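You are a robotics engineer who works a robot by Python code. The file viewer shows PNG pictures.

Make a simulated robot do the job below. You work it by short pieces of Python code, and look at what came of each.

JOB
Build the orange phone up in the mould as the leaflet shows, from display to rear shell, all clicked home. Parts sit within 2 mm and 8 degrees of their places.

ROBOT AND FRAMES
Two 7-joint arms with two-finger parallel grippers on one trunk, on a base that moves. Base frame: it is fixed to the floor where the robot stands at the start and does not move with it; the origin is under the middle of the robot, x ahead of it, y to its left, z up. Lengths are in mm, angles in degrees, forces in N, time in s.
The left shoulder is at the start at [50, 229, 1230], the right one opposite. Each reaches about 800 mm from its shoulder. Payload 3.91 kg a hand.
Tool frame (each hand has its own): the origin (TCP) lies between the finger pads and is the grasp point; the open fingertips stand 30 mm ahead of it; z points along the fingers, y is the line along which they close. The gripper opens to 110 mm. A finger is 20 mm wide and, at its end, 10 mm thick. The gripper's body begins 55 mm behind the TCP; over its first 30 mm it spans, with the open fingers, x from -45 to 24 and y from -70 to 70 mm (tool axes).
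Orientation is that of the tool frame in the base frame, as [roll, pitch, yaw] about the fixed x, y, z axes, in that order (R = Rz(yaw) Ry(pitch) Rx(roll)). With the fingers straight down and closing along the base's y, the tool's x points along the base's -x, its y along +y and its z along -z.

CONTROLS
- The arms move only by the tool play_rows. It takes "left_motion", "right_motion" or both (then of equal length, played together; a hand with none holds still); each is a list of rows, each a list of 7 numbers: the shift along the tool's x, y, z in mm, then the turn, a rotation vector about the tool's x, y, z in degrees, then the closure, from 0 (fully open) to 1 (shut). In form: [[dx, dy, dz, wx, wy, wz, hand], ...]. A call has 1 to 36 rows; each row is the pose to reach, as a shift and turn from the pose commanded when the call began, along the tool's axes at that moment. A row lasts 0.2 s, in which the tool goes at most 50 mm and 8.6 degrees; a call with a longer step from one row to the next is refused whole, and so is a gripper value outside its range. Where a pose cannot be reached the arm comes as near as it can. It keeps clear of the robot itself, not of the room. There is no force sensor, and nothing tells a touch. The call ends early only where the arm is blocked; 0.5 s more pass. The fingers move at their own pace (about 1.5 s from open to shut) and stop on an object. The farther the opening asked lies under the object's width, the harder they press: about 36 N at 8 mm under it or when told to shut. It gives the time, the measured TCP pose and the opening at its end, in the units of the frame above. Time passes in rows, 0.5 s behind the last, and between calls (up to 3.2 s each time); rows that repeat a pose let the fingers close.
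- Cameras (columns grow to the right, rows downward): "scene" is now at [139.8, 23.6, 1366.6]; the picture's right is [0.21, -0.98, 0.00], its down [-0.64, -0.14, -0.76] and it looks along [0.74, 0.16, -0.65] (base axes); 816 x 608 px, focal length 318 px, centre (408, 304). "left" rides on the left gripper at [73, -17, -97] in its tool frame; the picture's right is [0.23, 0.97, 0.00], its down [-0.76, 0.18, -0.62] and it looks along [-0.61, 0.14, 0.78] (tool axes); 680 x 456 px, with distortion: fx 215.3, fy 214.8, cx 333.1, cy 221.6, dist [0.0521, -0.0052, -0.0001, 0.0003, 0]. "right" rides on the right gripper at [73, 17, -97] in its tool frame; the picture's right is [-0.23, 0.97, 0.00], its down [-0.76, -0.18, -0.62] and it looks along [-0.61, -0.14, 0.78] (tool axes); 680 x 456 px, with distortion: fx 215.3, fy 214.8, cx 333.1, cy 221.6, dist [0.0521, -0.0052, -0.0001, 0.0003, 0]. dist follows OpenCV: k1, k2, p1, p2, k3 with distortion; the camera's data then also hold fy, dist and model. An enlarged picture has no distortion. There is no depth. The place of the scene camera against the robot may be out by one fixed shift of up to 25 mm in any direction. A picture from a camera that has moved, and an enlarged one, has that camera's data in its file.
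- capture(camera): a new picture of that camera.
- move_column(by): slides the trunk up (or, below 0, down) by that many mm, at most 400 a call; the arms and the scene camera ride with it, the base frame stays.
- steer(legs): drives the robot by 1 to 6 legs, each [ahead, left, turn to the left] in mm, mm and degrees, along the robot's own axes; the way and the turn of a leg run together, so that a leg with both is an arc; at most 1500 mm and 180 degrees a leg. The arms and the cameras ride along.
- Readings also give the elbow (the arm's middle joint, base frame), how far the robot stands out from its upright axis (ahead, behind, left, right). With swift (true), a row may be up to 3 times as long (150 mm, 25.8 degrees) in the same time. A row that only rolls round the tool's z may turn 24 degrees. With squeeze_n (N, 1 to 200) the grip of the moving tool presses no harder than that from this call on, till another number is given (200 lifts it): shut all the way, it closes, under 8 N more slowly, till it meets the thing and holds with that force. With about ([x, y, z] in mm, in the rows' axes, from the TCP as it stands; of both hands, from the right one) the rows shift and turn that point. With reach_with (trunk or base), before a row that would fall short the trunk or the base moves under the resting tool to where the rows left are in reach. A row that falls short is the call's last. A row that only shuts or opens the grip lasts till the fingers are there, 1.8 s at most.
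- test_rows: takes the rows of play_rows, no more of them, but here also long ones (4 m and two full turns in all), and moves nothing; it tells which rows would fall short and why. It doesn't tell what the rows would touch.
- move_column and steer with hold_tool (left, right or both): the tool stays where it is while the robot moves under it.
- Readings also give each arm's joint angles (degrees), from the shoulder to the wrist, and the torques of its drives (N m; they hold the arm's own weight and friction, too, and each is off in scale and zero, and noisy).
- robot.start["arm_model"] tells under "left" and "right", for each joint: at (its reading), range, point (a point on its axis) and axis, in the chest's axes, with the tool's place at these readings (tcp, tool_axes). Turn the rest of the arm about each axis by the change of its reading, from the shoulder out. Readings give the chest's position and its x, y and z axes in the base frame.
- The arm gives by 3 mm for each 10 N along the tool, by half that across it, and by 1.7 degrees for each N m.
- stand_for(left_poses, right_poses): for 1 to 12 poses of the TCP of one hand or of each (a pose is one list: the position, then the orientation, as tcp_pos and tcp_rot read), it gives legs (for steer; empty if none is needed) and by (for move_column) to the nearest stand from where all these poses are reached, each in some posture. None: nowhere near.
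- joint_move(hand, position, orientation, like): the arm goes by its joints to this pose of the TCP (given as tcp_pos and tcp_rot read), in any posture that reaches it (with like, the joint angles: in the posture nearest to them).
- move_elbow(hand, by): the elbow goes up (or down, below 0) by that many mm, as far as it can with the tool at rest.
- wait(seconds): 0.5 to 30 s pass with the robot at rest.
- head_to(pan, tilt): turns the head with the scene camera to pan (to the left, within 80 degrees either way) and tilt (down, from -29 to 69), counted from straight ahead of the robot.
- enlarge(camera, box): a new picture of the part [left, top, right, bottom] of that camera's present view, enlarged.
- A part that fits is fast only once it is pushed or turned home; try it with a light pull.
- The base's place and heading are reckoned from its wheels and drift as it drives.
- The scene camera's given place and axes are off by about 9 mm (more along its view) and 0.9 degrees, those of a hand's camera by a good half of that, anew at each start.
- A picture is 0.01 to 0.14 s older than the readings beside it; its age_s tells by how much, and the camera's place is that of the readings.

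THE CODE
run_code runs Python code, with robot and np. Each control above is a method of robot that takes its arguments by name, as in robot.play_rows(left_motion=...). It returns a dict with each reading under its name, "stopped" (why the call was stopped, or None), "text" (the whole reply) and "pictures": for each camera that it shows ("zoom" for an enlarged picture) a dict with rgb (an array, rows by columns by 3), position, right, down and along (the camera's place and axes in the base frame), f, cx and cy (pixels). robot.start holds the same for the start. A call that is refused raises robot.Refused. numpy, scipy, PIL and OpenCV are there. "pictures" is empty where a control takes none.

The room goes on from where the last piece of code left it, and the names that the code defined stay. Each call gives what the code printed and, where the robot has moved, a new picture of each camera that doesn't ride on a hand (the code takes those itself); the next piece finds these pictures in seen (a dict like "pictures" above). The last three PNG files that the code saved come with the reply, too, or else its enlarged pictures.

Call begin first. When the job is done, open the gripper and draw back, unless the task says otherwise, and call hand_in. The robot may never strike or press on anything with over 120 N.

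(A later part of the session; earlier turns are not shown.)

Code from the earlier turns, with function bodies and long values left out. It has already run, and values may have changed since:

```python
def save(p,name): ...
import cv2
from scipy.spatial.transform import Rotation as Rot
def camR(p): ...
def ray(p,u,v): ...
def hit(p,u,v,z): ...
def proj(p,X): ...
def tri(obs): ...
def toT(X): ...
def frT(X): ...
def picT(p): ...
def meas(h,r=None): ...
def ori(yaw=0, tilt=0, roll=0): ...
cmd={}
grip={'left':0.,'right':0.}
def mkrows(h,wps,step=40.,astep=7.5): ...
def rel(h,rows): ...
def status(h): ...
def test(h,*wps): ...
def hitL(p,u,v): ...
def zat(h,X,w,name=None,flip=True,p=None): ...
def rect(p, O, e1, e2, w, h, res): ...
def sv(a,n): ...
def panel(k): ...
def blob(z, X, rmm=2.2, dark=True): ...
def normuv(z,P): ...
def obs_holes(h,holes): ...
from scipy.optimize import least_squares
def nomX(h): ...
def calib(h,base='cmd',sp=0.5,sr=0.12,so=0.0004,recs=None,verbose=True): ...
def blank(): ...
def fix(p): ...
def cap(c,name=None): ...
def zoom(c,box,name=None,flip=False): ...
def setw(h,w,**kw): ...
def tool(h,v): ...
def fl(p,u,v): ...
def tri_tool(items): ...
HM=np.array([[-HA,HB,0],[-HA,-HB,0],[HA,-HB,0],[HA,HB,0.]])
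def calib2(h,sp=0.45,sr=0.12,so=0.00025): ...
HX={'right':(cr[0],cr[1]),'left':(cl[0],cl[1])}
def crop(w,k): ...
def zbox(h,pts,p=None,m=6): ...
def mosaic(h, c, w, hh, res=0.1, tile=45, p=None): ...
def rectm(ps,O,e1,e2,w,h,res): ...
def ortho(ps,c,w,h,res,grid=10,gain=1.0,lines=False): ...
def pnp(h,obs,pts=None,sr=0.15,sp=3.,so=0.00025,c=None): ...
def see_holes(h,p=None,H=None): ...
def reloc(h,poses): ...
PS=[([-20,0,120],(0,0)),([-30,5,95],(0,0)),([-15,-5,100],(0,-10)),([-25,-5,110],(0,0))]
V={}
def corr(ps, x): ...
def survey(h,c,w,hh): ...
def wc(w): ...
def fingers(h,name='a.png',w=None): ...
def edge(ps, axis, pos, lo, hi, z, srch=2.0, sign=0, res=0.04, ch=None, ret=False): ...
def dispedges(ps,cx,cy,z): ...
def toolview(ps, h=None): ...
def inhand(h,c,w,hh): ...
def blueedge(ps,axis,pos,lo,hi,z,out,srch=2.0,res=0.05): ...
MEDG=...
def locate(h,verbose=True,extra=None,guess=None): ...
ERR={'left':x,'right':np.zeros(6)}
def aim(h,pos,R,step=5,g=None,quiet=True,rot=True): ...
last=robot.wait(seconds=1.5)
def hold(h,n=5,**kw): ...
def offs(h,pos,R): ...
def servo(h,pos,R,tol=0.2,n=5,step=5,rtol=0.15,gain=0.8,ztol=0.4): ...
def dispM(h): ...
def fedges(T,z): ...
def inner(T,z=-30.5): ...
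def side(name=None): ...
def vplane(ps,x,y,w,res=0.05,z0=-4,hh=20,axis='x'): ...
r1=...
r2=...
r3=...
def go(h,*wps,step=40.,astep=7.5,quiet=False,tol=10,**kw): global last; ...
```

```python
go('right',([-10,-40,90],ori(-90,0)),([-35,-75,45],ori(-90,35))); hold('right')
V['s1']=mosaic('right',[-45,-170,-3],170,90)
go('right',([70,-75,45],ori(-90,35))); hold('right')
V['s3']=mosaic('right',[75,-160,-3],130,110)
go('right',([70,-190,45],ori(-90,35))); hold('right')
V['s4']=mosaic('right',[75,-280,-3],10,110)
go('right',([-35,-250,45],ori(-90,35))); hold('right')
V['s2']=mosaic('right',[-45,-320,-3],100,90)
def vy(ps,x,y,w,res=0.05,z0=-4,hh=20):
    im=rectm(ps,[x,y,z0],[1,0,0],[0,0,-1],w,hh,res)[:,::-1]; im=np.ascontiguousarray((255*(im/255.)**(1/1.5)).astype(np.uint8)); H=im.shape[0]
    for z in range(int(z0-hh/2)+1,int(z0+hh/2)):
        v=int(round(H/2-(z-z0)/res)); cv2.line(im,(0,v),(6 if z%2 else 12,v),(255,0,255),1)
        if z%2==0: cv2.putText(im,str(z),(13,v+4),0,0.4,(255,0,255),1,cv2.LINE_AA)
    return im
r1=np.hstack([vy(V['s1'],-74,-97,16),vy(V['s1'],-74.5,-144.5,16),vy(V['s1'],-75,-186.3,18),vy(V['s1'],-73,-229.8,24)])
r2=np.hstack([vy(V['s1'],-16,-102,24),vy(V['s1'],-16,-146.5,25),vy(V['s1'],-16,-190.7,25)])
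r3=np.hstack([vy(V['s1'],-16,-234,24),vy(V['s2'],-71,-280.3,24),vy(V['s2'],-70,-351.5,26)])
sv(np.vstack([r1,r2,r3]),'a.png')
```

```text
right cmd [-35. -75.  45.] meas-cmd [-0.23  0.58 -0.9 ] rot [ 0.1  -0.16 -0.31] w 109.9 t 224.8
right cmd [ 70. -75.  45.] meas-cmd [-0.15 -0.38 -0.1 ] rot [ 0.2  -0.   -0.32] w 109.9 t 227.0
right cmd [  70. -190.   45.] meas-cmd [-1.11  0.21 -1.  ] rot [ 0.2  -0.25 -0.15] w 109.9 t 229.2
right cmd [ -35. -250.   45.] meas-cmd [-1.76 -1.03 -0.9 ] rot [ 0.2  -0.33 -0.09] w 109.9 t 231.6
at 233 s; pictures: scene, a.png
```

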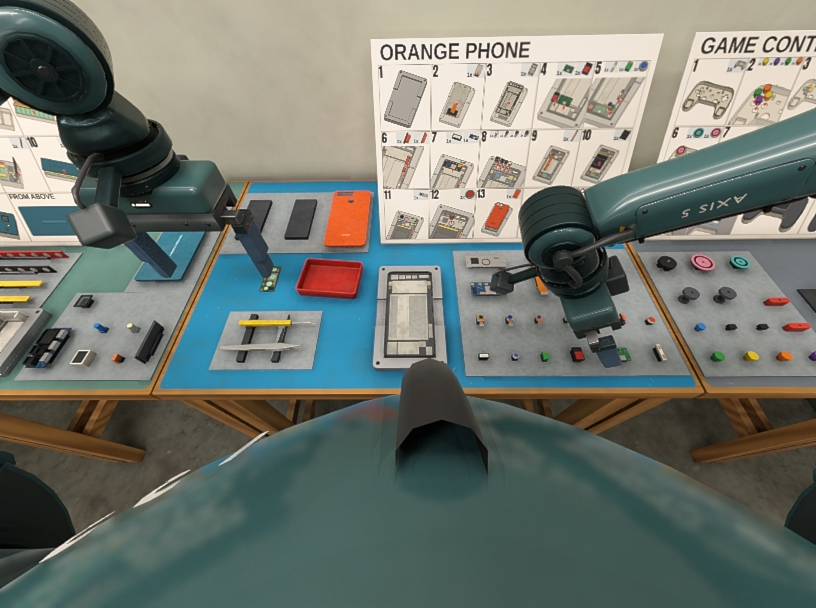

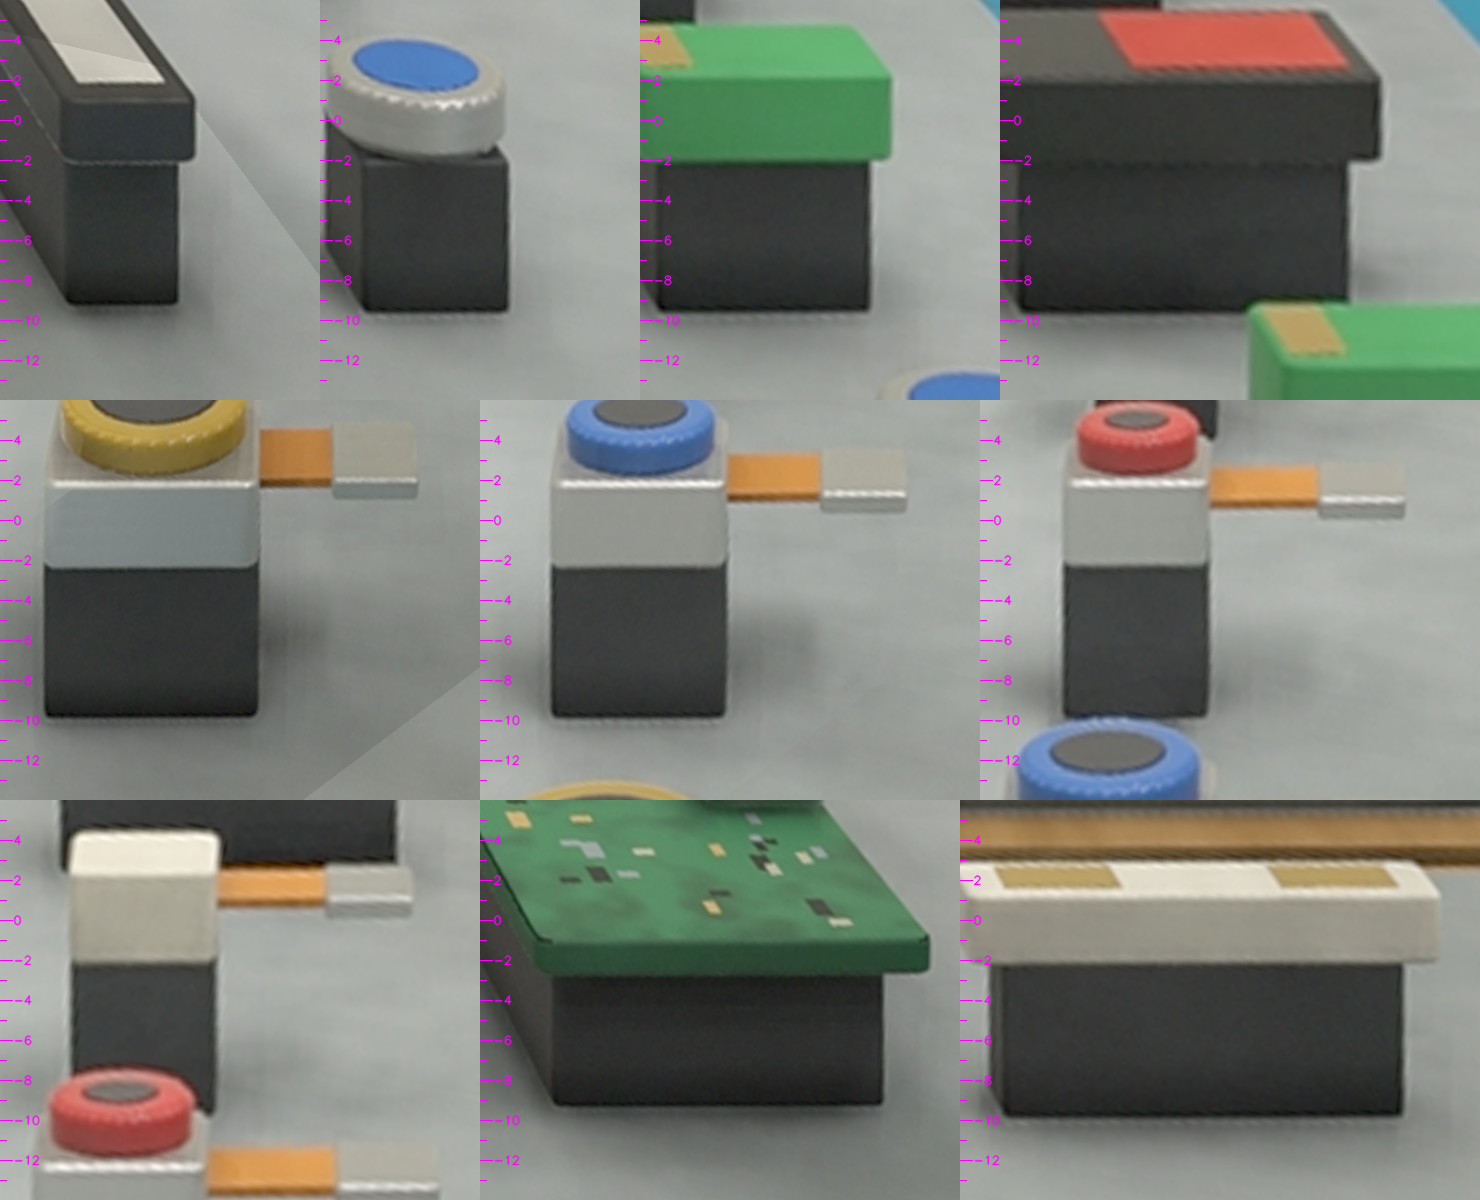

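```python
r1=np.hstack([vy(V['s2'],-16,-282,30),vy(V['s2'],-12,-320.5,22),vy(V['s2'],-16,-358.5,22)])
r2=np.hstack([vy(V['s3'],43,-100,37),vy(V['s3'],101,-98,37)])
r3=vy(V['s3'],78,-207.5,111,res=0.075); r4=vy(V['s4'],78,-282,111,res=0.075)
sv(np.vstack([r1,r2,r3,r4]),'a.png')
```

```text
at 233 s; pictures: a.png
```

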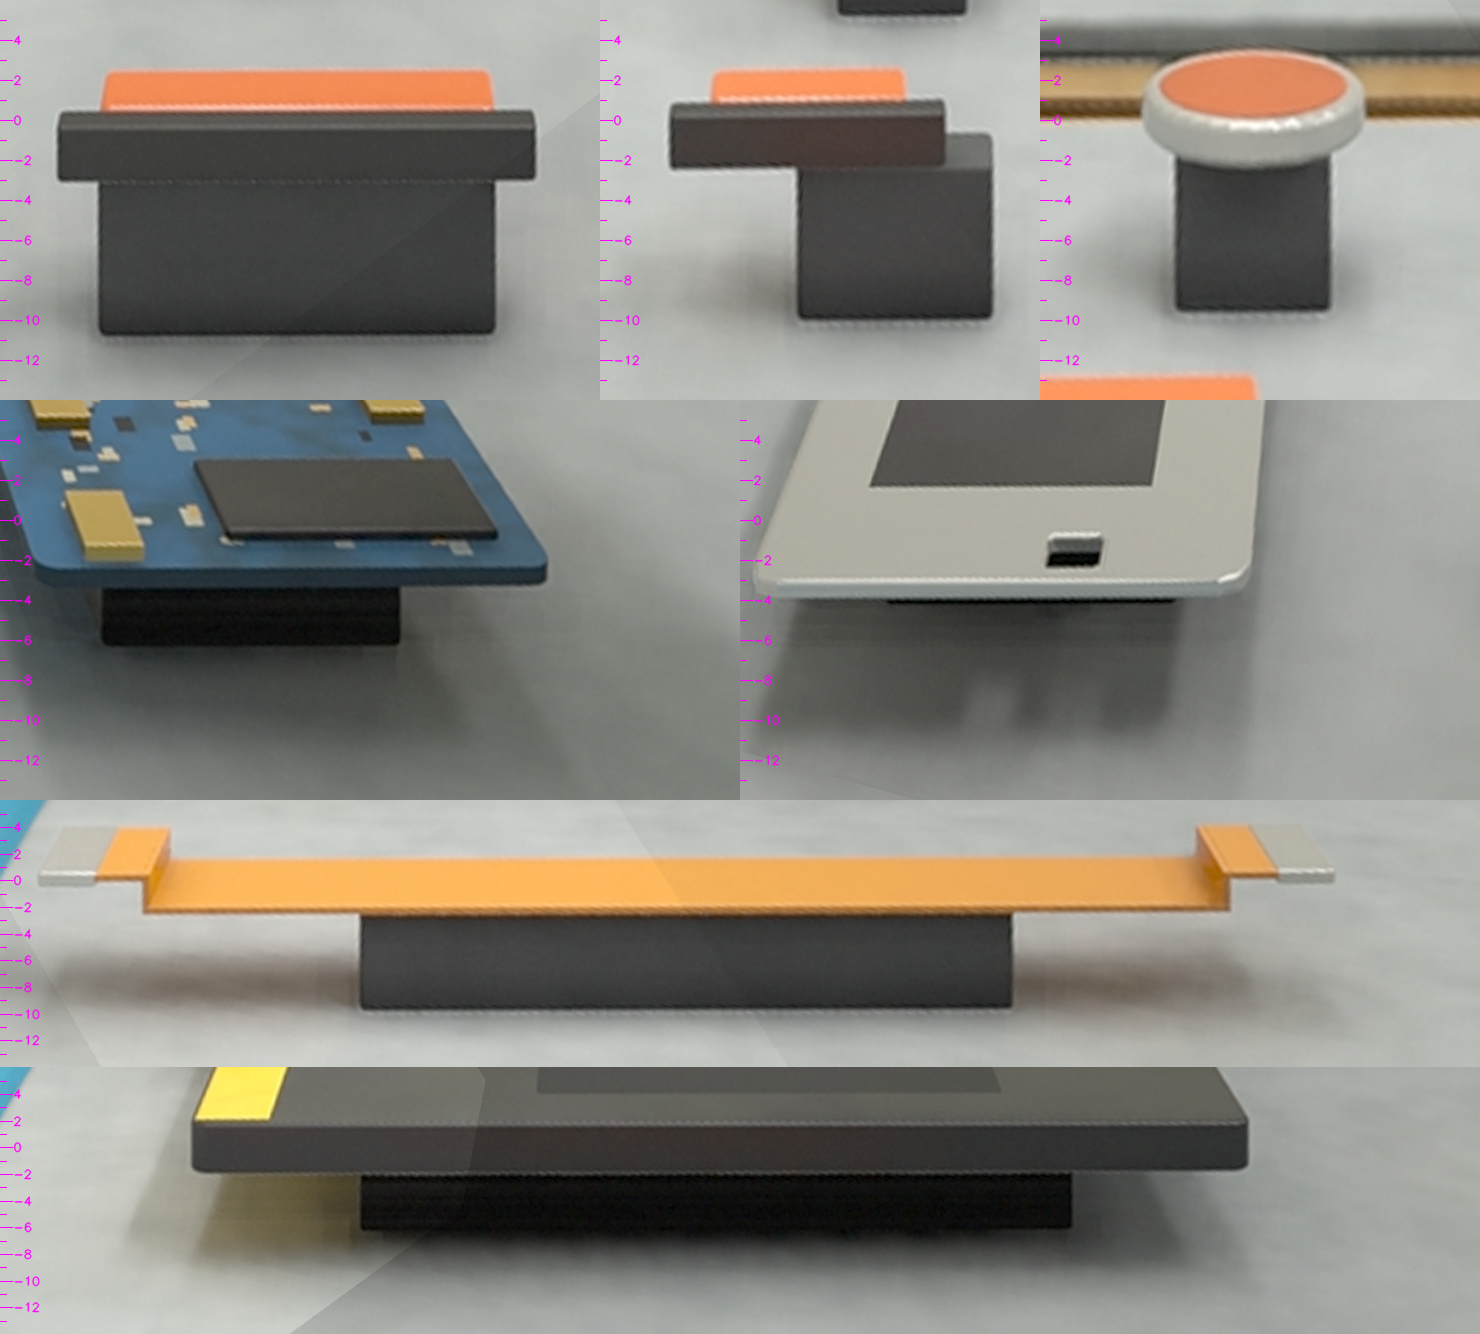

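```python
def cl_dark(im): return im.max(2)<75
def cl_white(im): return im.min(2)>175
def cl_blue(im): return (im[...,2]>im[...,0]+60)
def cl_red(im): return (im[...,0]>im[...,1]+70)&(im[...,0]>im[...,2]+70)
def cl_gold(im): return (im[...,0]>im[...,2]+55)&(im[...,0]>im[...,1]-12)
LM={ # name: [pos, class, (size x,size y)]
'ear':[[-74.2,-104,0.9],cl_white,(4,12)],
'vib':[[-74.6,-148.6,0.5],cl_blue,(6.2,6.2)],
'jack':[[-70,-190.3,2],cl_gold,(2.6,5.8)],
'spk':[[-75.5,-236,1.9],cl_red,(11,10)],
'ant1':[[-62.6,-354.3,0.9],cl_gold,(5.8,3.1)],
'ant2':[[-76.5,-354.3,0.9],cl_gold,(5.8,3.1)],
'camY':[[-13,-107,3.3],cl_dark,(6.6,6.6)],
'camB':[[-13,-150.7,3.3],cl_dark,(4.8,4.8)],
'camR':[[-13,-194.3,3.3],cl_dark,(3.2,3.2)],
'fp':[[-16.5,-364,0],cl_red,(9.5,9.5)],
'mbY':[[49.3,-146.8,-0.8],cl_gold,(10.7,11.8)],
'plate':[[103.5,-112.5,-1.4],cl_dark,(14.6,13.6)],
'bat':[[112.5,-310.2,1.4],cl_gold,(5.4,55.5)],
}
for k in LM: LM[k][0]=np.array(LM[k][0],float)
def cblob(z,X,cl,sz,res=0.06):
    im=rectm([z],X,[0,-1,0],[-1,0,0],sz[1]+6,sz[0]+6,res)
    if (im.sum(2)==0).mean()>0.02: return None
    im=cv2.GaussianBlur(im,(0,0),1.0).astype(float); H,W=im.shape[:2]
    m=cv2.morphologyEx(cl(im).astype(np.uint8),cv2.MORPH_OPEN,np.ones((5,5),np.uint8))
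    cs,_=cv2.findContours(m,cv2.RETR_EXTERNAL,cv2.CHAIN_APPROX_NONE); best=None
    for c in cs:
        hl=cv2.convexHull(c); x,y,w,h=cv2.boundingRect(hl)
        if abs(w*res-sz[1])>0.5+0.04*sz[1] or abs(h*res-sz[0])>0.5+0.04*sz[0]: continue
        if cv2.contourArea(hl)<0.72*w*h or cv2.contourArea(c)<0.85*cv2.contourArea(hl): continue
        M=cv2.moments(hl); best=np.array(X)+np.array([-(M['m01']/M['m00']-H/2)*res,-(M['m10']/M['m00']-W/2)*res,0]),(h*res,w*res)
    return best
for k,(X,cl,sz) in LM.items():
    for v in ('p1','p2'):
        best=None
        for z in V[v][1:]:
            b=cblob(z,X,cl,sz)
            if b: best=b
        if best: print(k,v,best[0],np.round(best[1],2))
go('right',([-30,-260,90],ori(-45,10)),([-50,-240,70],ori(0,0))); hold('right')
ps=mosaic('right',[0,-235,-10],340,260); sv(ortho(ps,[10,-235,-10],340,260,0.33,grid=20),'a.png')
```

```text
vib p1 [ -74.66 -148.48    0.5 ] [6.24 6.24]
jack p1 [ -70.03 -190.15    2.  ] [2.46 5.94]
ant1 p2 [ -62.69 -354.21    0.9 ] [6.06 3.36]
ant2 p2 [ -76.5  -354.24    0.9 ] [6.  3.3]
camY p1 [ -13.03 -106.98    3.3 ] [6.54 6.72]
camB p1 [ -13.15 -150.62    3.3 ] [4.62 4.68]
camR p1 [ -13.2  -194.31    3.3 ] [3.12 3.12]
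fp p2 [ -16.41 -364.03    0.  ] [9.42 9.48]
mbY p1 [  49.42 -146.76   -0.8 ] [10.98 12.  ]
plate p1 [ 103.39 -112.38   -1.4 ] [14.52 13.56]
right cmd [ -50. -240.   70.] meas-cmd [-2.29  1.86 -1.8 ] rot [ 0.   -0.1   0.08] w 109.9 t 235.9
at 237 s; pictures: scene, a.png
```

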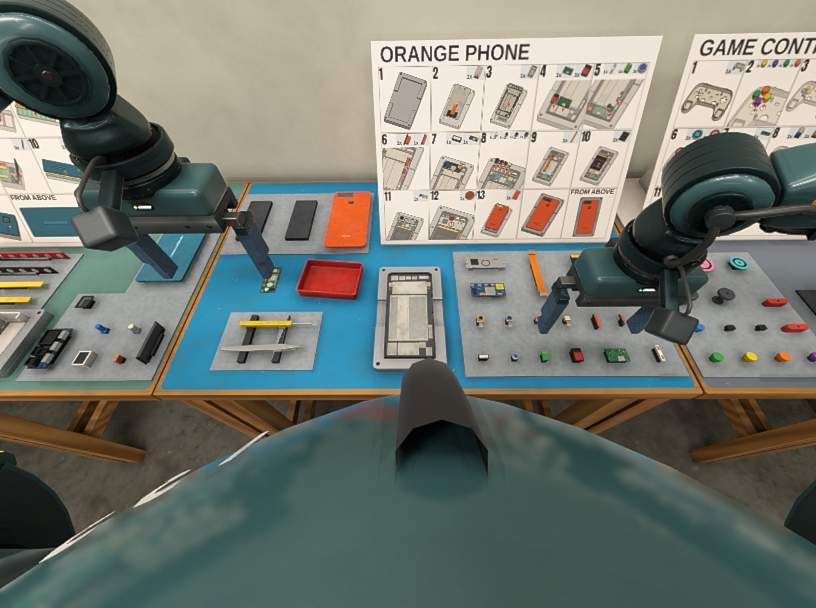

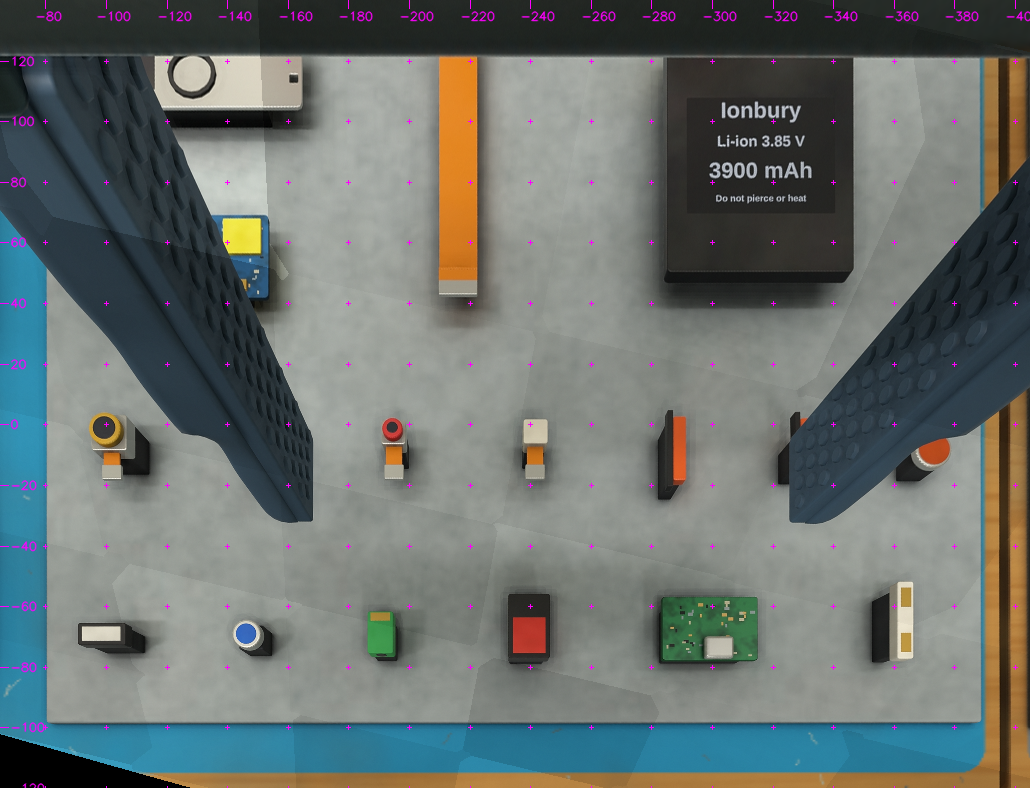

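```python
LM['ear'][0]=np.array([-74.7,-104.5,0.9]); LM['spk'][0]=np.array([-75.8,-236.6,1.9]); LM['ear'][1]=lambda im: im.min(2)>150
MAT={'F':-98.3,'B':134.,'L':-80.3,'R':-388.5,'z':-10.,'th':1.5,'yaw':0.}
TEDG=[('F','x',a,a+16,-1) for a in range(-370,-100,45)]+[('B','x',a,a+16,1) for a in (-110,-180,-260,-370)]+[('L','y',a,a+16,1) for a in range(-90,120,45)]+[('R','y',a,a+16,-1) for a in range(-90,120,45)]
def matedge(z,axis,pos,lo,hi,zz,out,srch=1.8,res=0.05):
    if axis=='x': im=rectm([z],[pos,(lo+hi)/2,zz],[1,0,0],[0,1,0],2*srch,abs(hi-lo),res)
    else: im=rectm([z],[(lo+hi)/2,pos,zz],[0,1,0],[1,0,0],2*srch,abs(hi-lo),res)
    if (im.sum(2)==0).mean()>0.02: return None
    im=im.astype(float); r_=[]
    for part in np.array_split(im,3):
        pr=np.median(part,0); b=(pr[:,2]-pr[:,0])/(pr.sum(1)+1)
        if out<0: b=b[::-1]
        if b.max()<0.25 or b[:4].mean()>0.06: return None
        i=np.argmax(b>b.max()/2); i=i-1+(b.max()/2-b[i-1])/(b[i]-b[i-1])
        if out<0: i=len(b)-1-i
        r_.append(pos+(i-im.shape[1]/2)*res)
    return np.mean(r_) if np.ptp(r_)<0.35 else None
def observe(h,guess=None,mould=True,tray=True,maxd=330):
    p=cap(h)
    if guess is not None: p=corr([p],guess)[0]
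    zs=[]
    def getz(P):
        P=np.array(P,float); X=P.mean(0)
        if not np.all((P-p['position'])@p['along']>20) or np.linalg.norm(X-p['position'])>maxd: return None
        uv=proj(p,P)
        if not(np.all(uv[:,0]>4) and np.all(uv[:,0]<676) and np.all(uv[:,1]>4) and np.all(uv[:,1]<290)): return None
        for z in zs:
            w=proj(z,P)
            if np.all(w>8) and np.all(w[:,0]<672) and np.all(w[:,1]<447): return z
        z=zat(h,X,114,p=p)
        if guess is not None: z=corr([z],guess)[0]
        zs.append(z); return z
    box=lambda X,a,b: np.array(X)+np.array([[a,b,0],[-a,-b,0],[a,-b,0],[-a,b,0]])
    O={'holes':{},'medge':[],'lm':{},'tedge':[],'cmd':[cmd[h][0].copy(),cmd[h][1].copy()],'h':h}
    if mould:
        for i,X in enumerate(HM):
            z=getz(box(X,5,5))
            if z is None: continue
            b=blob(z,X)
            if b and 22<b[1]<31: O['holes'][i]=normuv(z,b[0])
        for ax,pos,lo,hi,out in MEDG:
            k=0 if ax=='x' else 1
            if (p['position'][k]-pos)*out>-2: continue
            mk=(lambda a,b:[a,b,0]) if ax=='x' else (lambda a,b:[b,a,0])
            z=getz([mk(pos-2,lo),mk(pos+2,lo),mk(pos-2,hi),mk(pos+2,hi)])
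            if z is None: continue
            e=blueedge([z],ax,pos,lo,hi,0,out)
            if e is not None: O['medge'].append((k,pos,normuv(z,np.array(mk(e,(lo+hi)/2)))))
    if tray:
        for k,(X,cl,sz) in LM.items():
            z=getz(box(X,sz[0]/2+3,sz[1]/2+3))
            if z is None: continue
            b=cblob(z,X,cl,sz)
            if b: O['lm'][k]=normuv(z,b[0])
        for nm,ax,lo,hi,out in TEDG:
            pos=MAT[nm]; k=0 if ax=='x' else 1; outside=(p['position'][k]-pos)*out>0
            zz=MAT['z']-MAT['th']*outside
            mk=(lambda a,b:[a,b,zz]) if ax=='x' else (lambda a,b:[b,a,zz])
            z=getz([mk(pos-2,lo),mk(pos+2,lo),mk(pos-2,hi),mk(pos+2,hi)])
            if z is None: continue
            e=matedge(z,ax,pos,lo,hi,zz,out)
            if e is not None: O['tedge'].append((nm,k,outside,normuv(z,np.array(mk(e,(lo+hi)/2)))))
    return O
def resid(O,x,L=None,mat=None):
    t,R=HX[O['h']]; p0,Q0=O['cmd']; mat=mat or MAT
    Q=Rot.from_rotvec(np.radians(x[3:])).as_matrix()@Q0; o=p0+x[:3]+Q@t; M=Q@R; out=[]
    def H(uv,z): d=M@np.r_[uv,1]; s=(z-o[2])/d[2]; return o+d*s, 0.02+0.0003*np.linalg.norm(d*s)**2/(o[2]-z)
    for i,uv in O['holes'].items(): P,s=H(uv,0); out+=list((P-HM[i])[:2]/s)
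    for k,pos,uv in O['medge']: P,s=H(uv,0); out.append((P[k]-pos)/s)
    for k,uv in O['lm'].items():
        X=L[k] if L else LM[k][0]; P,s=H(uv,X[2]); out+=list((P-X)[:2]/s)
    for nm,k,outside,uv in O['tedge']:
        P,s=H(uv,mat['z']-mat['th']*outside); a=np.radians(mat['yaw'])
        out.append(((P[0]+a*(P[1]+235) if k==0 else P[1]-a*P[0])-mat[nm])/(2*s))
    return np.r_[out,x[:3]/1.5,x[3:]/np.array([.2,.2,.5])]
OB=[]
for pos,o in [([-50,-240,70],(0,0)),([-20,-240,130],(0,0)),([-20,-120,110],(0,0)),([-40,-80,80],(0,0)),([20,-170,90],(0,0)),([10,-310,80],(0,0)),([-45,-320,60],(0,0)),([0,-260,100],(-90,0)),([0,-120,110],(-90,0)),([10,-50,140],(-90,0)),([0,-170,120],(45,0)),([-50,-170,60],(0,0))]:
    go('right',(pos,ori(*o)),quiet=True); hold('right'); O=observe('right',maxd=400); OB.append(O)
    print(pos,o,list(O['holes']),len(O['medge']),list(O['lm']),''.join(e[0] for e in O['tedge']))
blank()
```

```text
[-50, -240, 70] (0, 0) [] 0 ['ear', 'vib', 'jack', 'spk', 'ant1', 'ant2', 'camY', 'camR', 'mbY'] FFFFFFLLLRR
[-20, -240, 130] (0, 0) [2, 3] 3 ['ear', 'vib', 'jack', 'spk', 'ant1', 'ant2', 'camY', 'camB', 'camR', 'fp', 'bat'] FFFFFLLLRRR
[-20, -120, 110] (0, 0) [1, 2] 5 ['ear', 'vib', 'jack', 'spk', 'ant1', 'ant2', 'camY', 'camB', 'camR', 'fp', 'mbY', 'plate'] FFFFFF
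[-40, -80, 80] (0, 0) [0, 1, 2] 5 ['ear', 'vib', 'jack', 'spk', 'ant1', 'ant2', 'camY', 'camB', 'camR', 'fp', 'mbY', 'plate'] FFFFF
[20, -170, 90] (0, 0) [2, 3] 5 ['jack', 'spk', 'ant1', 'ant2', 'camY', 'camB', 'camR', 'fp', 'mbY', 'plate'] FLL
[10, -310, 80] (0, 0) [] 0 ['ant1', 'ant2', 'camB', 'camR', 'fp', 'mbY', 'plate'] LLRRRRR
[-45, -320, 60] (0, 0) [] 0 ['vib', 'jack', 'spk', 'ant1', 'ant2', 'camB', 'camR', 'fp', 'mbY'] FFFFFRRRR
[0, -260, 100] (-90, 0) [] 0 ['jack', 'spk', 'ant1', 'ant2', 'fp'] FFFFF
[0, -120, 110] (-90, 0) [1] 2 ['ear', 'vib', 'jack', 'spk', 'camY', 'camB', 'camR', 'mbY', 'plate'] FFFFF
[10, -50, 140] (-90, 0) [0, 1, 2] 14 ['ear', 'vib', 'jack', 'spk', 'camY', 'camB', 'camR', 'mbY'] FFF
[0, -170, 120] (45, 0) [0, 1, 2, 3] 10 ['ear', 'vib', 'jack', 'camY', 'camB', 'camR', 'mbY', 'plate'] FFLLLLLRR
[-50, -170, 60] (0, 0) [1, 3] 3 ['ear', 'vib', 'jack', 'spk', 'ant1', 'ant2', 'camY', 'camB', 'camR', 'fp', 'mbY'] LLLL
at 268 s; pictures: scene, n.png
```

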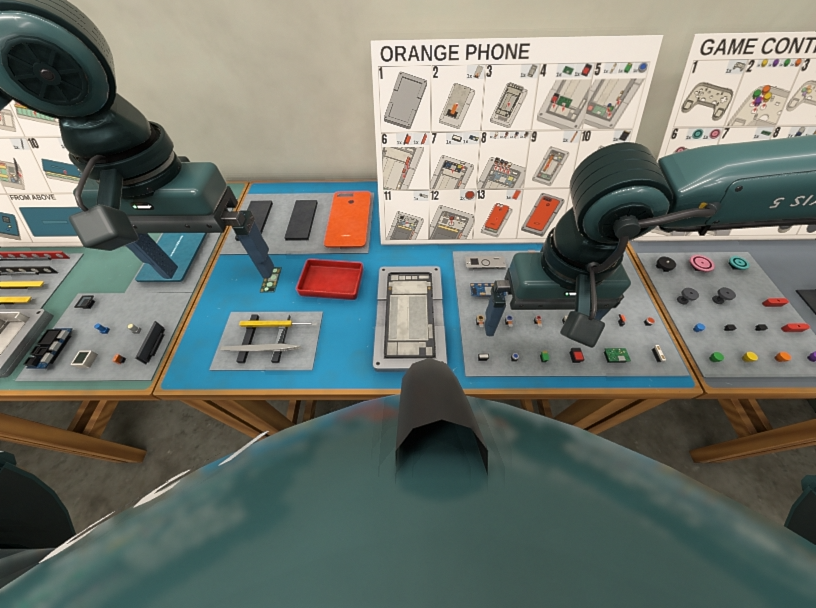

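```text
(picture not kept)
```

```python
keys=[k for k in LM if sum(k in O['lm'] for O in OB)>=2]; mk_=list(MAT); n=len(OB)
def un(x): return {k:x[3*i:3*i+3] for i,k in enumerate(keys)},dict(zip(mk_,x[3*len(keys):3*len(keys)+7])),x[3*len(keys)+7:].reshape(n,6)
for O in OB: O['lm']={k:v for k,v in O['lm'].items() if k in keys}
def f(x):
    L,m,D=un(x); return np.concatenate([resid(O,d,L,m) for O,d in zip(OB,D)]+[[(m['th']-1.5)/1.,(m['B']-134)/5]])
s=least_squares(f,np.r_[np.concatenate([LM[k][0] for k in keys]),[MAT[k] for k in mk_],np.zeros(6*n)],loss='soft_l1')
L,m,D=un(s.x); sd=np.sqrt(np.diag(np.linalg.inv(s.jac.T@s.jac)))
print('cost',2*s.cost,len(s.fun),np.sort(abs(s.fun))[-8:])
for i,k in enumerate(keys): print(k,L[k],sd[3*i:3*i+3])
print({k:round(v,2) for k,v in m.items()},sd[3*len(keys):3*len(keys)+7]); print(D)
```

```text
cost 365.069798597147 457 [ 1.26  1.38  1.44  1.45  1.46  1.92 77.96 82.12]
ear [ -74.57 -104.44   -0.12] [0.05 0.06 0.12]
vib [ -74.59 -149.18   -0.29] [0.06 0.07 0.14]
jack [ -69.85 -190.95    1.08] [0.07 0.09 0.16]
spk [ -75.56 -236.7     0.99] [0.09 0.13 0.19]
ant1 [ -63.6  -353.06   -0.01] [0.13 0.27 0.26]
ant2 [ -77.51 -353.05    0.03] [0.13 0.27 0.27]
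camY [ -12.88 -107.42    2.67] [0.07 0.05 0.11]
camB [ -12.88 -151.19    2.67] [0.08 0.07 0.13]
camR [ -12.88 -194.95    2.65] [0.09 0.09 0.15]
fp [ -16.89 -362.97   -1.32] [0.16 0.28 0.28]
mbY [  50.27 -147.18   -2.11] [0.1  0.07 0.14]
plate [ 104.92 -112.36   -2.95] [0.16 0.08 0.17]
{'F': np.float64(-100.41), 'B': np.float64(134.0), 'L': np.float64(-77.7), 'R': np.float64(-387.7), 'z': np.float64(-12.05), 'th': np.float64(1.47), 'yaw': np.float64(0.01)} [0.09 5.   0.13 0.31 0.23 0.57 0.03]
[[-2.18  1.66 -1.12  0.04 -0.   -0.04]
 [-2.18  1.51 -1.89  0.05 -0.03 -0.03]
 [-2.16  0.38 -1.73  0.05 -0.07 -0.04]
 [-1.08  0.54  0.22  0.04 -0.01 -0.04]
 [-1.3  -0.08  0.22  0.05  0.01 -0.03]
 [-2.07  1.49 -0.34  0.02 -0.06 -0.03]
 [-1.24  1.88  0.04  0.   -0.03 -0.04]
 [-1.47  1.5  -0.63  0.08 -0.01 -0.15]
 [-0.73  0.95 -0.66  0.05 -0.01 -0.12]
 [-0.54  0.08 -0.53  0.01 -0.02 -0.11]
 [-1.53  1.15 -1.06  0.22 -0.07 -0.15]
 [-0.29  0.69 -0.19 -0.09  0.17  0.03]]
at 268 s; pictures: none, as the robot has not moved
```

```python
for k in keys: LM[k][0]=L[k].copy()
LM.pop('bat'); MAT={k:float(v) for k,v in m.items()}
def loc(h,verbose=True,mould=None,tray=None):
    near=cmd[h][0][1]>-75
    O=observe(h,guess=ERR[h],mould=(cmd[h][0][1]>-220) if mould is None else mould,tray=(not near) if tray is None else tray,maxd=270)
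    s=least_squares(lambda x:resid(O,x),ERR[h],loss='cauchy',f_scale=3)
    s0=least_squares(lambda x:resid(O,x),ERR[h],loss='soft_l1'); s=least_squares(lambda x:resid(O,x),s0.x,loss='cauchy',f_scale=3)
    sd=np.sqrt(np.diag(np.linalg.inv(s.jac.T@s.jac))); ERR[h]=s.x
    if verbose: print(h,'H',list(O['holes']),len(O['medge']),'LM',len(O['lm']),len(O['tedge']),'out',int((abs(s.fun)>4).sum()),'tcp',cmd[h][0]+s.x[:3],'err',s.x,'sd',sd[:3])
    return s.x
def act(h): return cmd[h][0]+ERR[h][:3]
ERR['right']=np.zeros(6)
go('right',([-50,-100,60],None,1.0),([-50,-50,45],),quiet=True); hold('right',6); loc('right'); print(last['right_grip_width'])
for zz in (31,29,28,27):
    aim('right',[-50,-50,zz],ori(0),step=1 if zz<31 else 4); e=ERR['right'].copy(); loc('right'); print(last['right_joint torques'])
    ERR['right'][2]=min(ERR['right'][2],0.3)
go('right',([-50,-50,34],None,None,2),([-50,-60,70],None,None,15),quiet=True); blank()
```

```text
right H [0, 1] 6 LM 0 0 out 0 tcp [-50.5  -50.69  45.21] err [-0.5  -0.69  0.21 -0.01  0.11 -0.03] sd [0.17 0.15 0.31]
0.0
right H [0, 1] 4 LM 0 0 out 0 tcp [-49.9  -49.43  31.15] err [-0.39 -0.13  0.36 -0.01  0.1  -0.02] sd [0.15 0.11 0.33]
[11.13, -0.58, 6.16, 0.31, 0.06, -0.26, -0.13]
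right H [0, 1] 4 LM 0 0 out 0 tcp [-49.97 -49.45  29.41] err [-0.36  0.42  0.71 -0.    0.1  -0.04] sd [0.15 0.11 0.33]
[10.37, -0.58, 5.7, 0.98, -0.06, -0.38, -0.13]
right H [0, 1] 4 LM 0 0 out 0 tcp [-49.96 -49.46  29.24] err [-0.32  0.96  1.54  0.03  0.08 -0.03] sd [0.15 0.11 0.33]
[10.5, 0.47, 4.61, 1.09, 0.02, 0.34, -0.15]
right H [0, 1] 0 LM 0 0 out 0 tcp [-50.03 -49.54  29.36] err [-0.35  1.42  2.66  0.07  0.02 -0.03] sd [0.16 0.11 0.34]
[8.77, 0.38, 3.76, 0.69, -0.12, 0.21, -0.15]
at 275 s; pictures: scene, n.png
```

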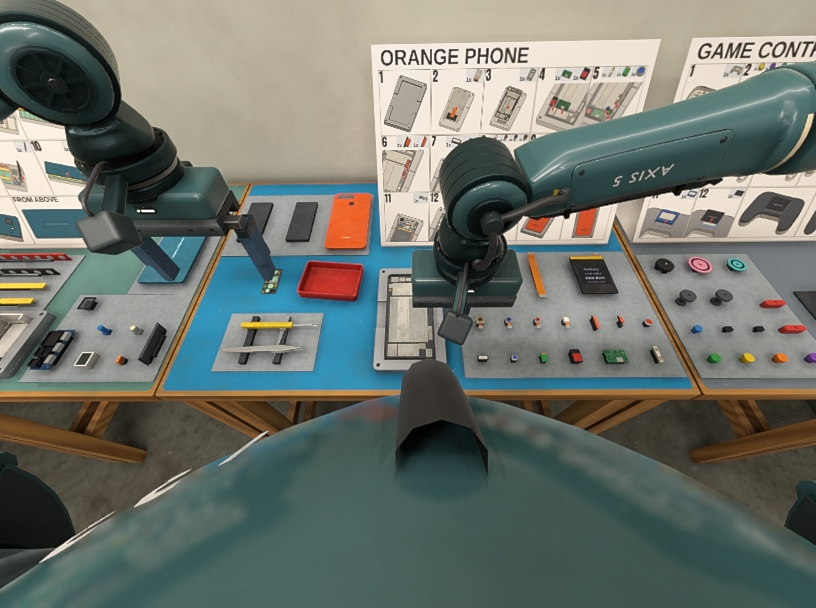

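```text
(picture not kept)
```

```python
TIP={'right':29.35,'left':30.1}
def aim(h,pos,R,step=5,g=None,quiet=True,rot=True,**kw):
    e=ERR[h]; Rc=Rot.from_rotvec(-np.radians([0,0,e[5]*0.7 if rot else 0])).as_matrix()@R
    return go(h,(np.array(pos,float)-e[:3],Rc,g,step),quiet=quiet,**kw)
def servo(h,pos,R,tol=(0.2,0.2,0.2),n=8,step=2,rtol=0.4,gain=0.7,first=True):
    pos=np.array(pos,float); tol=np.array(tol); log=[]
    for i in range(n):
        if i==0:
            if first: aim(h,pos,R,step)
        else:
            dd=d*gain*(abs(d)>tol/2); yy=dr[2]*0.6*(abs(dr[2])>rtol)
            go(h,(cmd[h][0]-dd,Rot.from_euler('z',-yy,degrees=True).as_matrix()@cmd[h][1]),quiet=True)
        hold(h,4); loc(h,verbose=False); d,dr=offs(h,pos,R); log.append(np.round(np.r_[d,dr[2]],2))
        if np.all(abs(d)<tol) and abs(dr[2])<rtol: break
    print('servo',len(log),'tries; off',log[-1],'err',ERR[h][:3], '' if len(log)<n else log)
    return d
def look(h,c,w,hh):
    return corr(mosaic(h,c,w,hh),ERR[h])
def travel(h,pos,R,g=None,zs=60):
    p=cmd[h][0]; pos=np.array(pos,float); z=max(zs,pos[2])
    go(h,([p[0],p[1],max(p[2],z)],None,None,10),([pos[0],pos[1],max(z,p[2])],R,g,30),(pos,None,None,10),quiet=True)
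def rectfit(ps,c,sx,sy,srch=0.9,fr=0.7,sg=(0,0,0,0)):
    x,y,z=c; a,b=sx/2*fr,sy/2*fr
    N=[edge(ps,'x',x-sx/2,*r,z,srch,sg[0]) for r in ((y-b,y),(y,y+b))]; F=[edge(ps,'x',x+sx/2,*r,z,srch,sg[1]) for r in ((y-b,y),(y,y+b))]
    R=[edge(ps,'y',y-sy/2,*r,z,srch,sg[2]) for r in ((x-a,x),(x,x+a))]; L=[edge(ps,'y',y+sy/2,*r,z,srch,sg[3]) for r in ((x-a,x),(x,x+a))]
    o=dict(N=np.mean(N),F=np.mean(F),R=np.mean(R),L=np.mean(L)); o['cx']=(o['N']+o['F'])/2; o['cy']=(o['R']+o['L'])/2; o['sx']=o['F']-o['N']; o['sy']=o['L']-o['R']
    yw=np.degrees([-(N[1]-N[0])/b,-(F[1]-F[0])/b,(R[1]-R[0])/a,(L[1]-L[0])/a])
    print({k:round(float(v),2) for k,v in o.items()},'yaw',yw); return o
ERR['right']=np.array([-1.5,1.3,-0.5,0,0,0])
travel('right',[-5,-310,50],ori(0),wc(70)); hold('right'); loc('right')
V['n1']=look('right',[-72,-295,0],160,34)
sb=rectfit(V['n1'],[-72.3,-294.2,-1.6],19.4,29.3); spk=rectfit(V['n1'],[-73,-236.7,1.0],19.5,12.5); ant=rectfit(V['n1'],[-70.55,-353.05,0],23.5,4.6)
sv(ortho(V['n1'],[-72,-295,-1.6],150,34,0.1,grid=5),'a.png')
```

```text
right H [] 0 LM 6 5 out 0 tcp [  -7.64 -307.91   49.62] err [-2.64  2.09 -0.38  0.16  0.06  0.02] sd [0.08 0.1  0.09]
{'N': -82.32, 'F': -62.89, 'R': -308.15, 'L': -278.75, 'cx': -72.61, 'cy': -293.45, 'sx': 19.43, 'sy': 29.4} yaw [-0.05  0.05  1.75 -0.03]
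{'N': -82.49, 'F': -62.74, 'R': -243.06, 'L': -230.49, 'cx': -72.61, 'cy': -236.77, 'sx': 19.75, 'sy': 12.57} yaw [ 0.08 -0.06 -0.03  0.04]
{'N': -82.47, 'F': -58.77, 'R': -355.35, 'L': -350.47, 'cx': -70.62, 'cy': -352.91, 'sx': 23.7, 'sy': 4.87} yaw [ 0.22 -0.74  0.05  0.02]
at 279 s; pictures: scene, a.png
```

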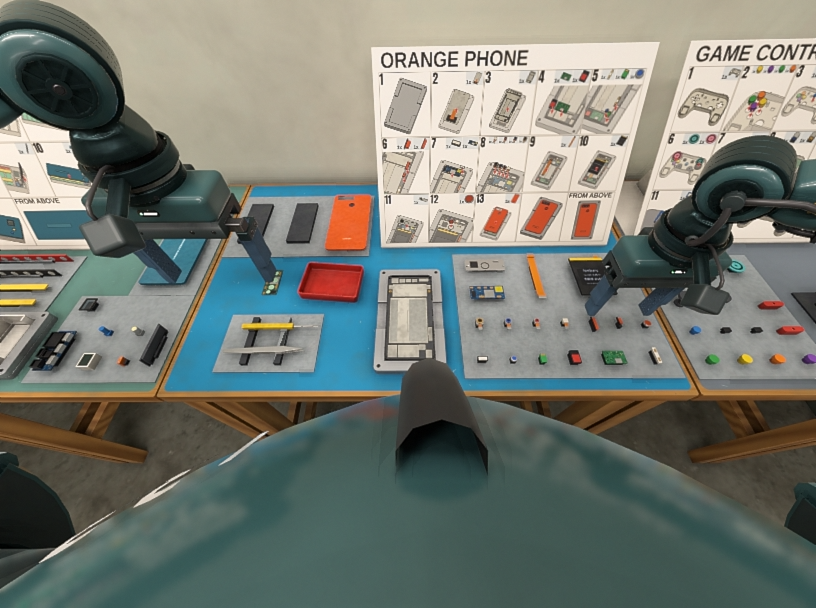

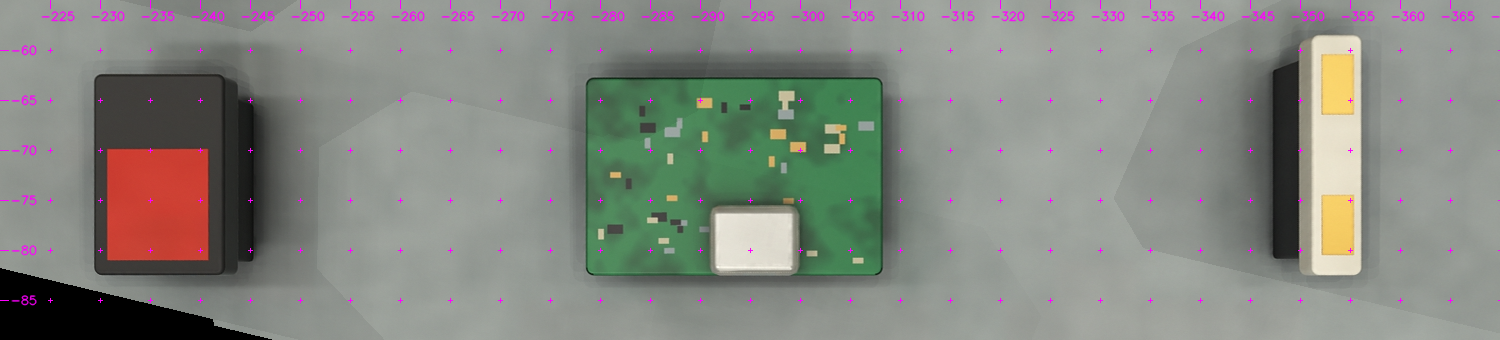

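```python
def approach(h,xy,tipz,yaw,w,tol=(0.4,0.5,0.2)):
    z=tipz+TIP[h]; R=ori(yaw)
    travel(h,np.array([xy[0],xy[1],z+14])-ERR[h][:3],R,wc(w),zs=z+22); hold(h,3); loc(h,verbose=False)
    aim(h,[xy[0],xy[1],z+5],R,step=3); loc(h,verbose=False)
    return servo(h,[xy[0],xy[1],z],R,tol=tol,step=1.2)
def close(h,w,sq):
    go(h,(None,None,wc(max(w-10,0))),quiet=True,squeeze_n=sq); hold(h,5); loc(h); print('width',last[h+'_grip_width'])
def lift(h,dz=30):
    p=cmd[h][0]; go(h,(p+[0,0,4],None,None,1.3),(p+[0,0,dz],None,None,7),quiet=True)
def tipview(h,z,name='a.png',w=44,hh=30,res=0.06,c=(0,0)):
    T=inhand(h,[c[0],c[1],z],w,hh); sv(ortho(T,[c[0],c[1],z],w,hh,res,grid=5,gain=1.3),name); return T
approach('right',(-72.6,-293.45),-3.0,0,35)
close('right',29.4,10); zpick=act('right')[2]; print('top in hand',-1.6-zpick)
T=tipview('right',-1.6-zpick,'a.png'); rectfit(T,[0,0,-1.6-zpick],19.45,29.45)
lift('right',20)
T=tipview('right',-1.6-zpick,'b.png'); rectfit(T,[0,0,-1.6-zpick],19.45,29.45); print(last['right_grip_width'])
```

```text
servo 4 tries; off [ 0.28 -0.34 -0.19  0.01] err [-1.19  1.62 -0.61] 
right H [] 0 LM 8 8 out 0 tcp [ -72.33 -293.77   26.15] err [-1.19  1.65 -0.62  0.17  0.06  0.04] sd [0.06 0.07 0.06]
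width 29.3
top in hand -27.750957095574982
{'N': -9.94, 'F': 9.53, 'R': -14.89, 'L': 14.52, 'cx': -0.21, 'cy': -0.19, 'sx': 19.48, 'sy': 29.41} yaw [ 2.96  0.19  2.95 -1.45]
{'N': -9.96, 'F': 9.52, 'R': -14.68, 'L': 14.51, 'cx': -0.22, 'cy': -0.08, 'sx': 19.47, 'sy': 29.19} yaw [ 2.9   0.18 -0.03 -1.41]
29.3
at 292 s; pictures: scene, a.png, b.png
```

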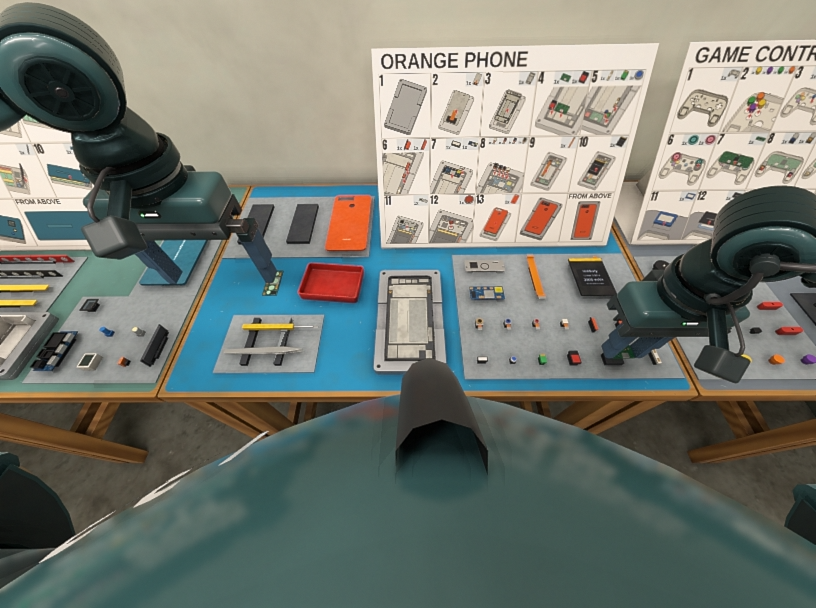

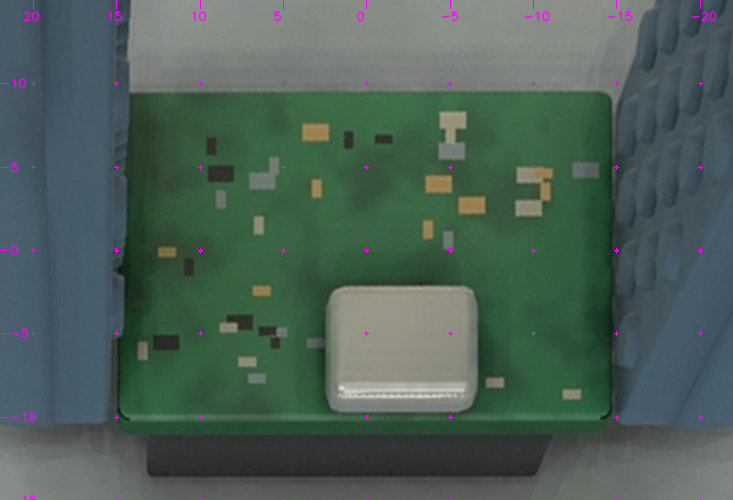

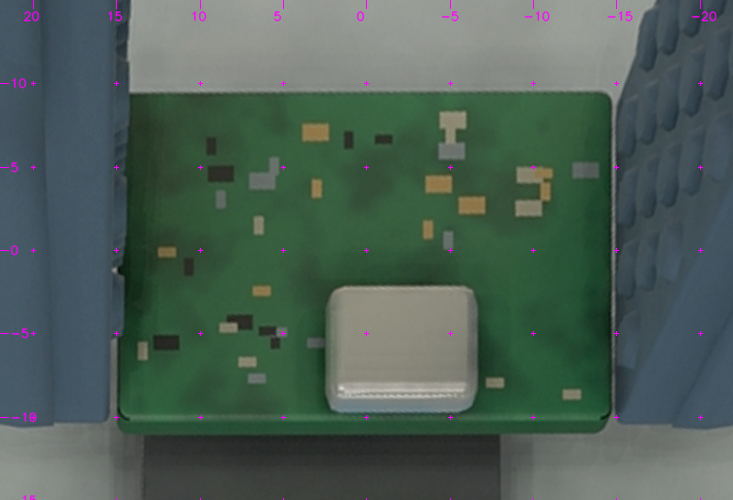

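```python
DECK,FLOOR,RIM=0.2,-1.45,3.4
PK={'spk':(-72.3,-51.8,18.9,32.5),'sub':(-72.3,-51.8,-12.8,17.6),'vib':(-60.9,-51.3,-22.8,-13.2),'jack':(-73.3,-59.8,-31.8,-23.2),'ant':(-46,-21.5,-33.5,-27.9),'bat':(-49.4,33.7,-26.7,31.6),'mb':(35.1,61.7,-27.7,28.6),'camY':(63,74.6,19.4,31),'camB':(64,73.6,8,17.6),'camR':(64.7,72.9,-1.7,6.4),'camW':(64.7,72.9,-12.1,-4),'ear':(65.9,73.5,-31.2,-15.7)}
def pedge(ps,ax,pos,lo,hi,inward,srch=0.9):
    k=0 if ax=='x' else 1; cam=ps[0]['position']; z=DECK if (cam[k]-pos)*inward<0 else FLOOR
    return edge(ps,ax,pos,lo,hi,z,srch,inward)
def pocket(ps,k,box=None):
    x0,x1,y0,y1=box or PK[k]; mx,my=(x1-x0)*0.15,(y1-y0)*0.15
    xa,xb=(x0+mx,x1-mx-1.5) if k!='mb' else (37,47)
    return np.array([pedge(ps,'x',x0,y0+my,y1-my,1),pedge(ps,'x',x1,y0+my,y1-my,-1),pedge(ps,'y',y0,xa,xb,1),pedge(ps,'y',y1,xa,xb,-1)])
ERR['right']=np.array([-0.4,0.3,0,0,0.05,0])
travel('right',[5,-15,62],ori(0),zs=65); hold('right'); loc('right')
V['b1']=look('right',[-40,0,0],80,80)
for k in ('spk','sub','vib','jack','ant'):
    b=pocket(V['b1'],k); print(k,b,'c',(b[0]+b[1])/2,(b[2]+b[3])/2,'size',b[1]-b[0],b[3]-b[2]); PK[k]=tuple(b)
print('bat',pedge(V['b1'],'x',-49.4,-20,20,1),pedge(V['b1'],'y',-26.7,-45,-25,1),pedge(V['b1'],'y',31.6,-45,-25,-1))
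travel('right',[95,-15,62],ori(0)); hold('right'); loc('right')
V['b2']=look('right',[45,0,0],80,70)
for k in ('mb','camY','camB','camR','camW','ear'):
    b=pocket(V['b2'],k); print(k,b,'c',(b[0]+b[1])/2,(b[2]+b[3])/2,'size',b[1]-b[0],b[3]-b[2]); PK[k]=tuple(b)
print('bat',pedge(V['b2'],'x',33.7,-20,20,-1),pedge(V['b2'],'y',-26.7,18,30,1),pedge(V['b2'],'y',31.6,18,30,-1))
blank()
```

```text
right H [1, 2, 3] 9 LM 0 0 out 0 tcp [  4.54 -14.64  61.82] err [-0.46  0.36 -0.18  0.16  0.07  0.01] sd [0.12 0.13 0.07]
spk [-71.65 -51.79  18.96  32.55] c -61.723048714524666 25.75477788880702 size 19.856348087988124 13.580669709931374
sub [-71.66 -51.8  -12.86  17.61] c -61.731555791581115 2.37155720478788 size 19.85962951232718 30.4683298869209
vib [-60.29 -51.32 -22.81 -13.2 ] c -55.807916865979436 -18.00554205144721 size 8.968898488163212 9.608994191426836
jack [-72.64 -59.77 -31.76 -23.17] c -66.20677831002558 -27.462203723447978 size 12.865687073220748 8.586157175707541
ant [-45.55 -21.53 -33.46 -27.86] c -33.53994205094608 -30.657129724289142 size 24.01802910055314 5.602573232130023
bat -48.94330652017177 -26.80386544760062 31.537608693677534
right H [2, 3] 9 LM 0 0 out 0 tcp [ 94.03 -14.96  61.25] err [-0.97  0.04 -0.75  0.08  0.09 -0.03] sd [0.21 0.19 0.13]
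mb [ 35.61  61.46 -27.8   28.53] c 48.533377286016176 0.36447699791991184 size 25.855565955666833 56.32395226799376
camY [62.86 74.38 19.42 31.01] c 68.61780708865004 25.21225925629556 size 11.51832341575249 11.590525415934714
camB [63.85 73.37  7.97 17.57] c 68.61203977928058 12.770203563813908 size 9.524903519590502 9.605716120948223
camR [64.59 72.62 -1.72  5.99] c 68.6054960436834 2.13393709181462 size 8.03838040556343 7.7075246819982235
camW [ 64.59  72.61 -12.15  -4.54] c 68.60183949767415 -8.344358119877821 size 8.023400535213227 7.615301552995882
ear [ 65.81  73.35 -31.31 -15.73] c 69.57818345538257 -23.5185433805737 size 7.540071960554926 15.574023152531652
bat 33.58869753649508 -26.79581329629341 31.56067895265069
at 299 s; pictures: scene, n.png
```

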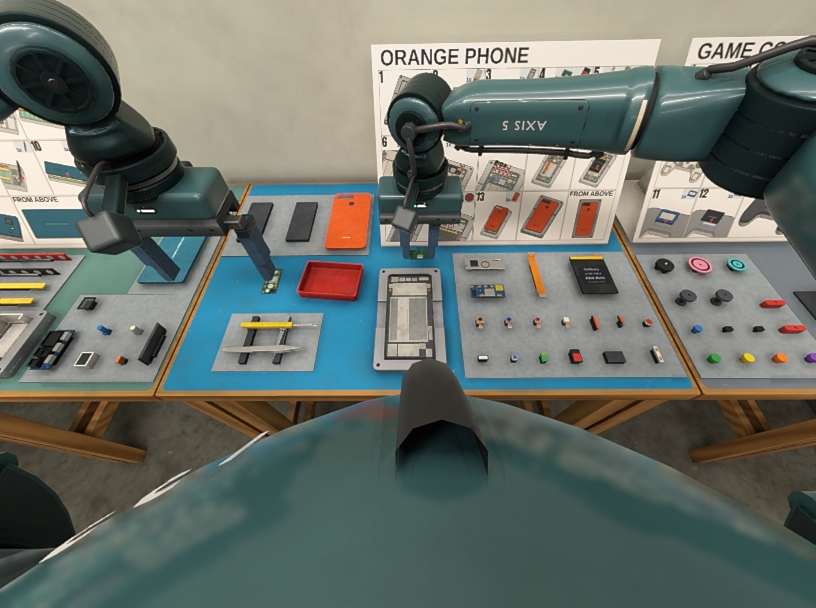

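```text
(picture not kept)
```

```python
sv(np.vstack([ortho(V['b1'],[-63,0,0.2],76,32,0.06,grid=5,gain=1.3),ortho(V['b2'],[67,0,0.2],76,22,0.06,grid=5,gain=1.3)]),'a.png')
```

```text
at 299 s; pictures: a.png
```

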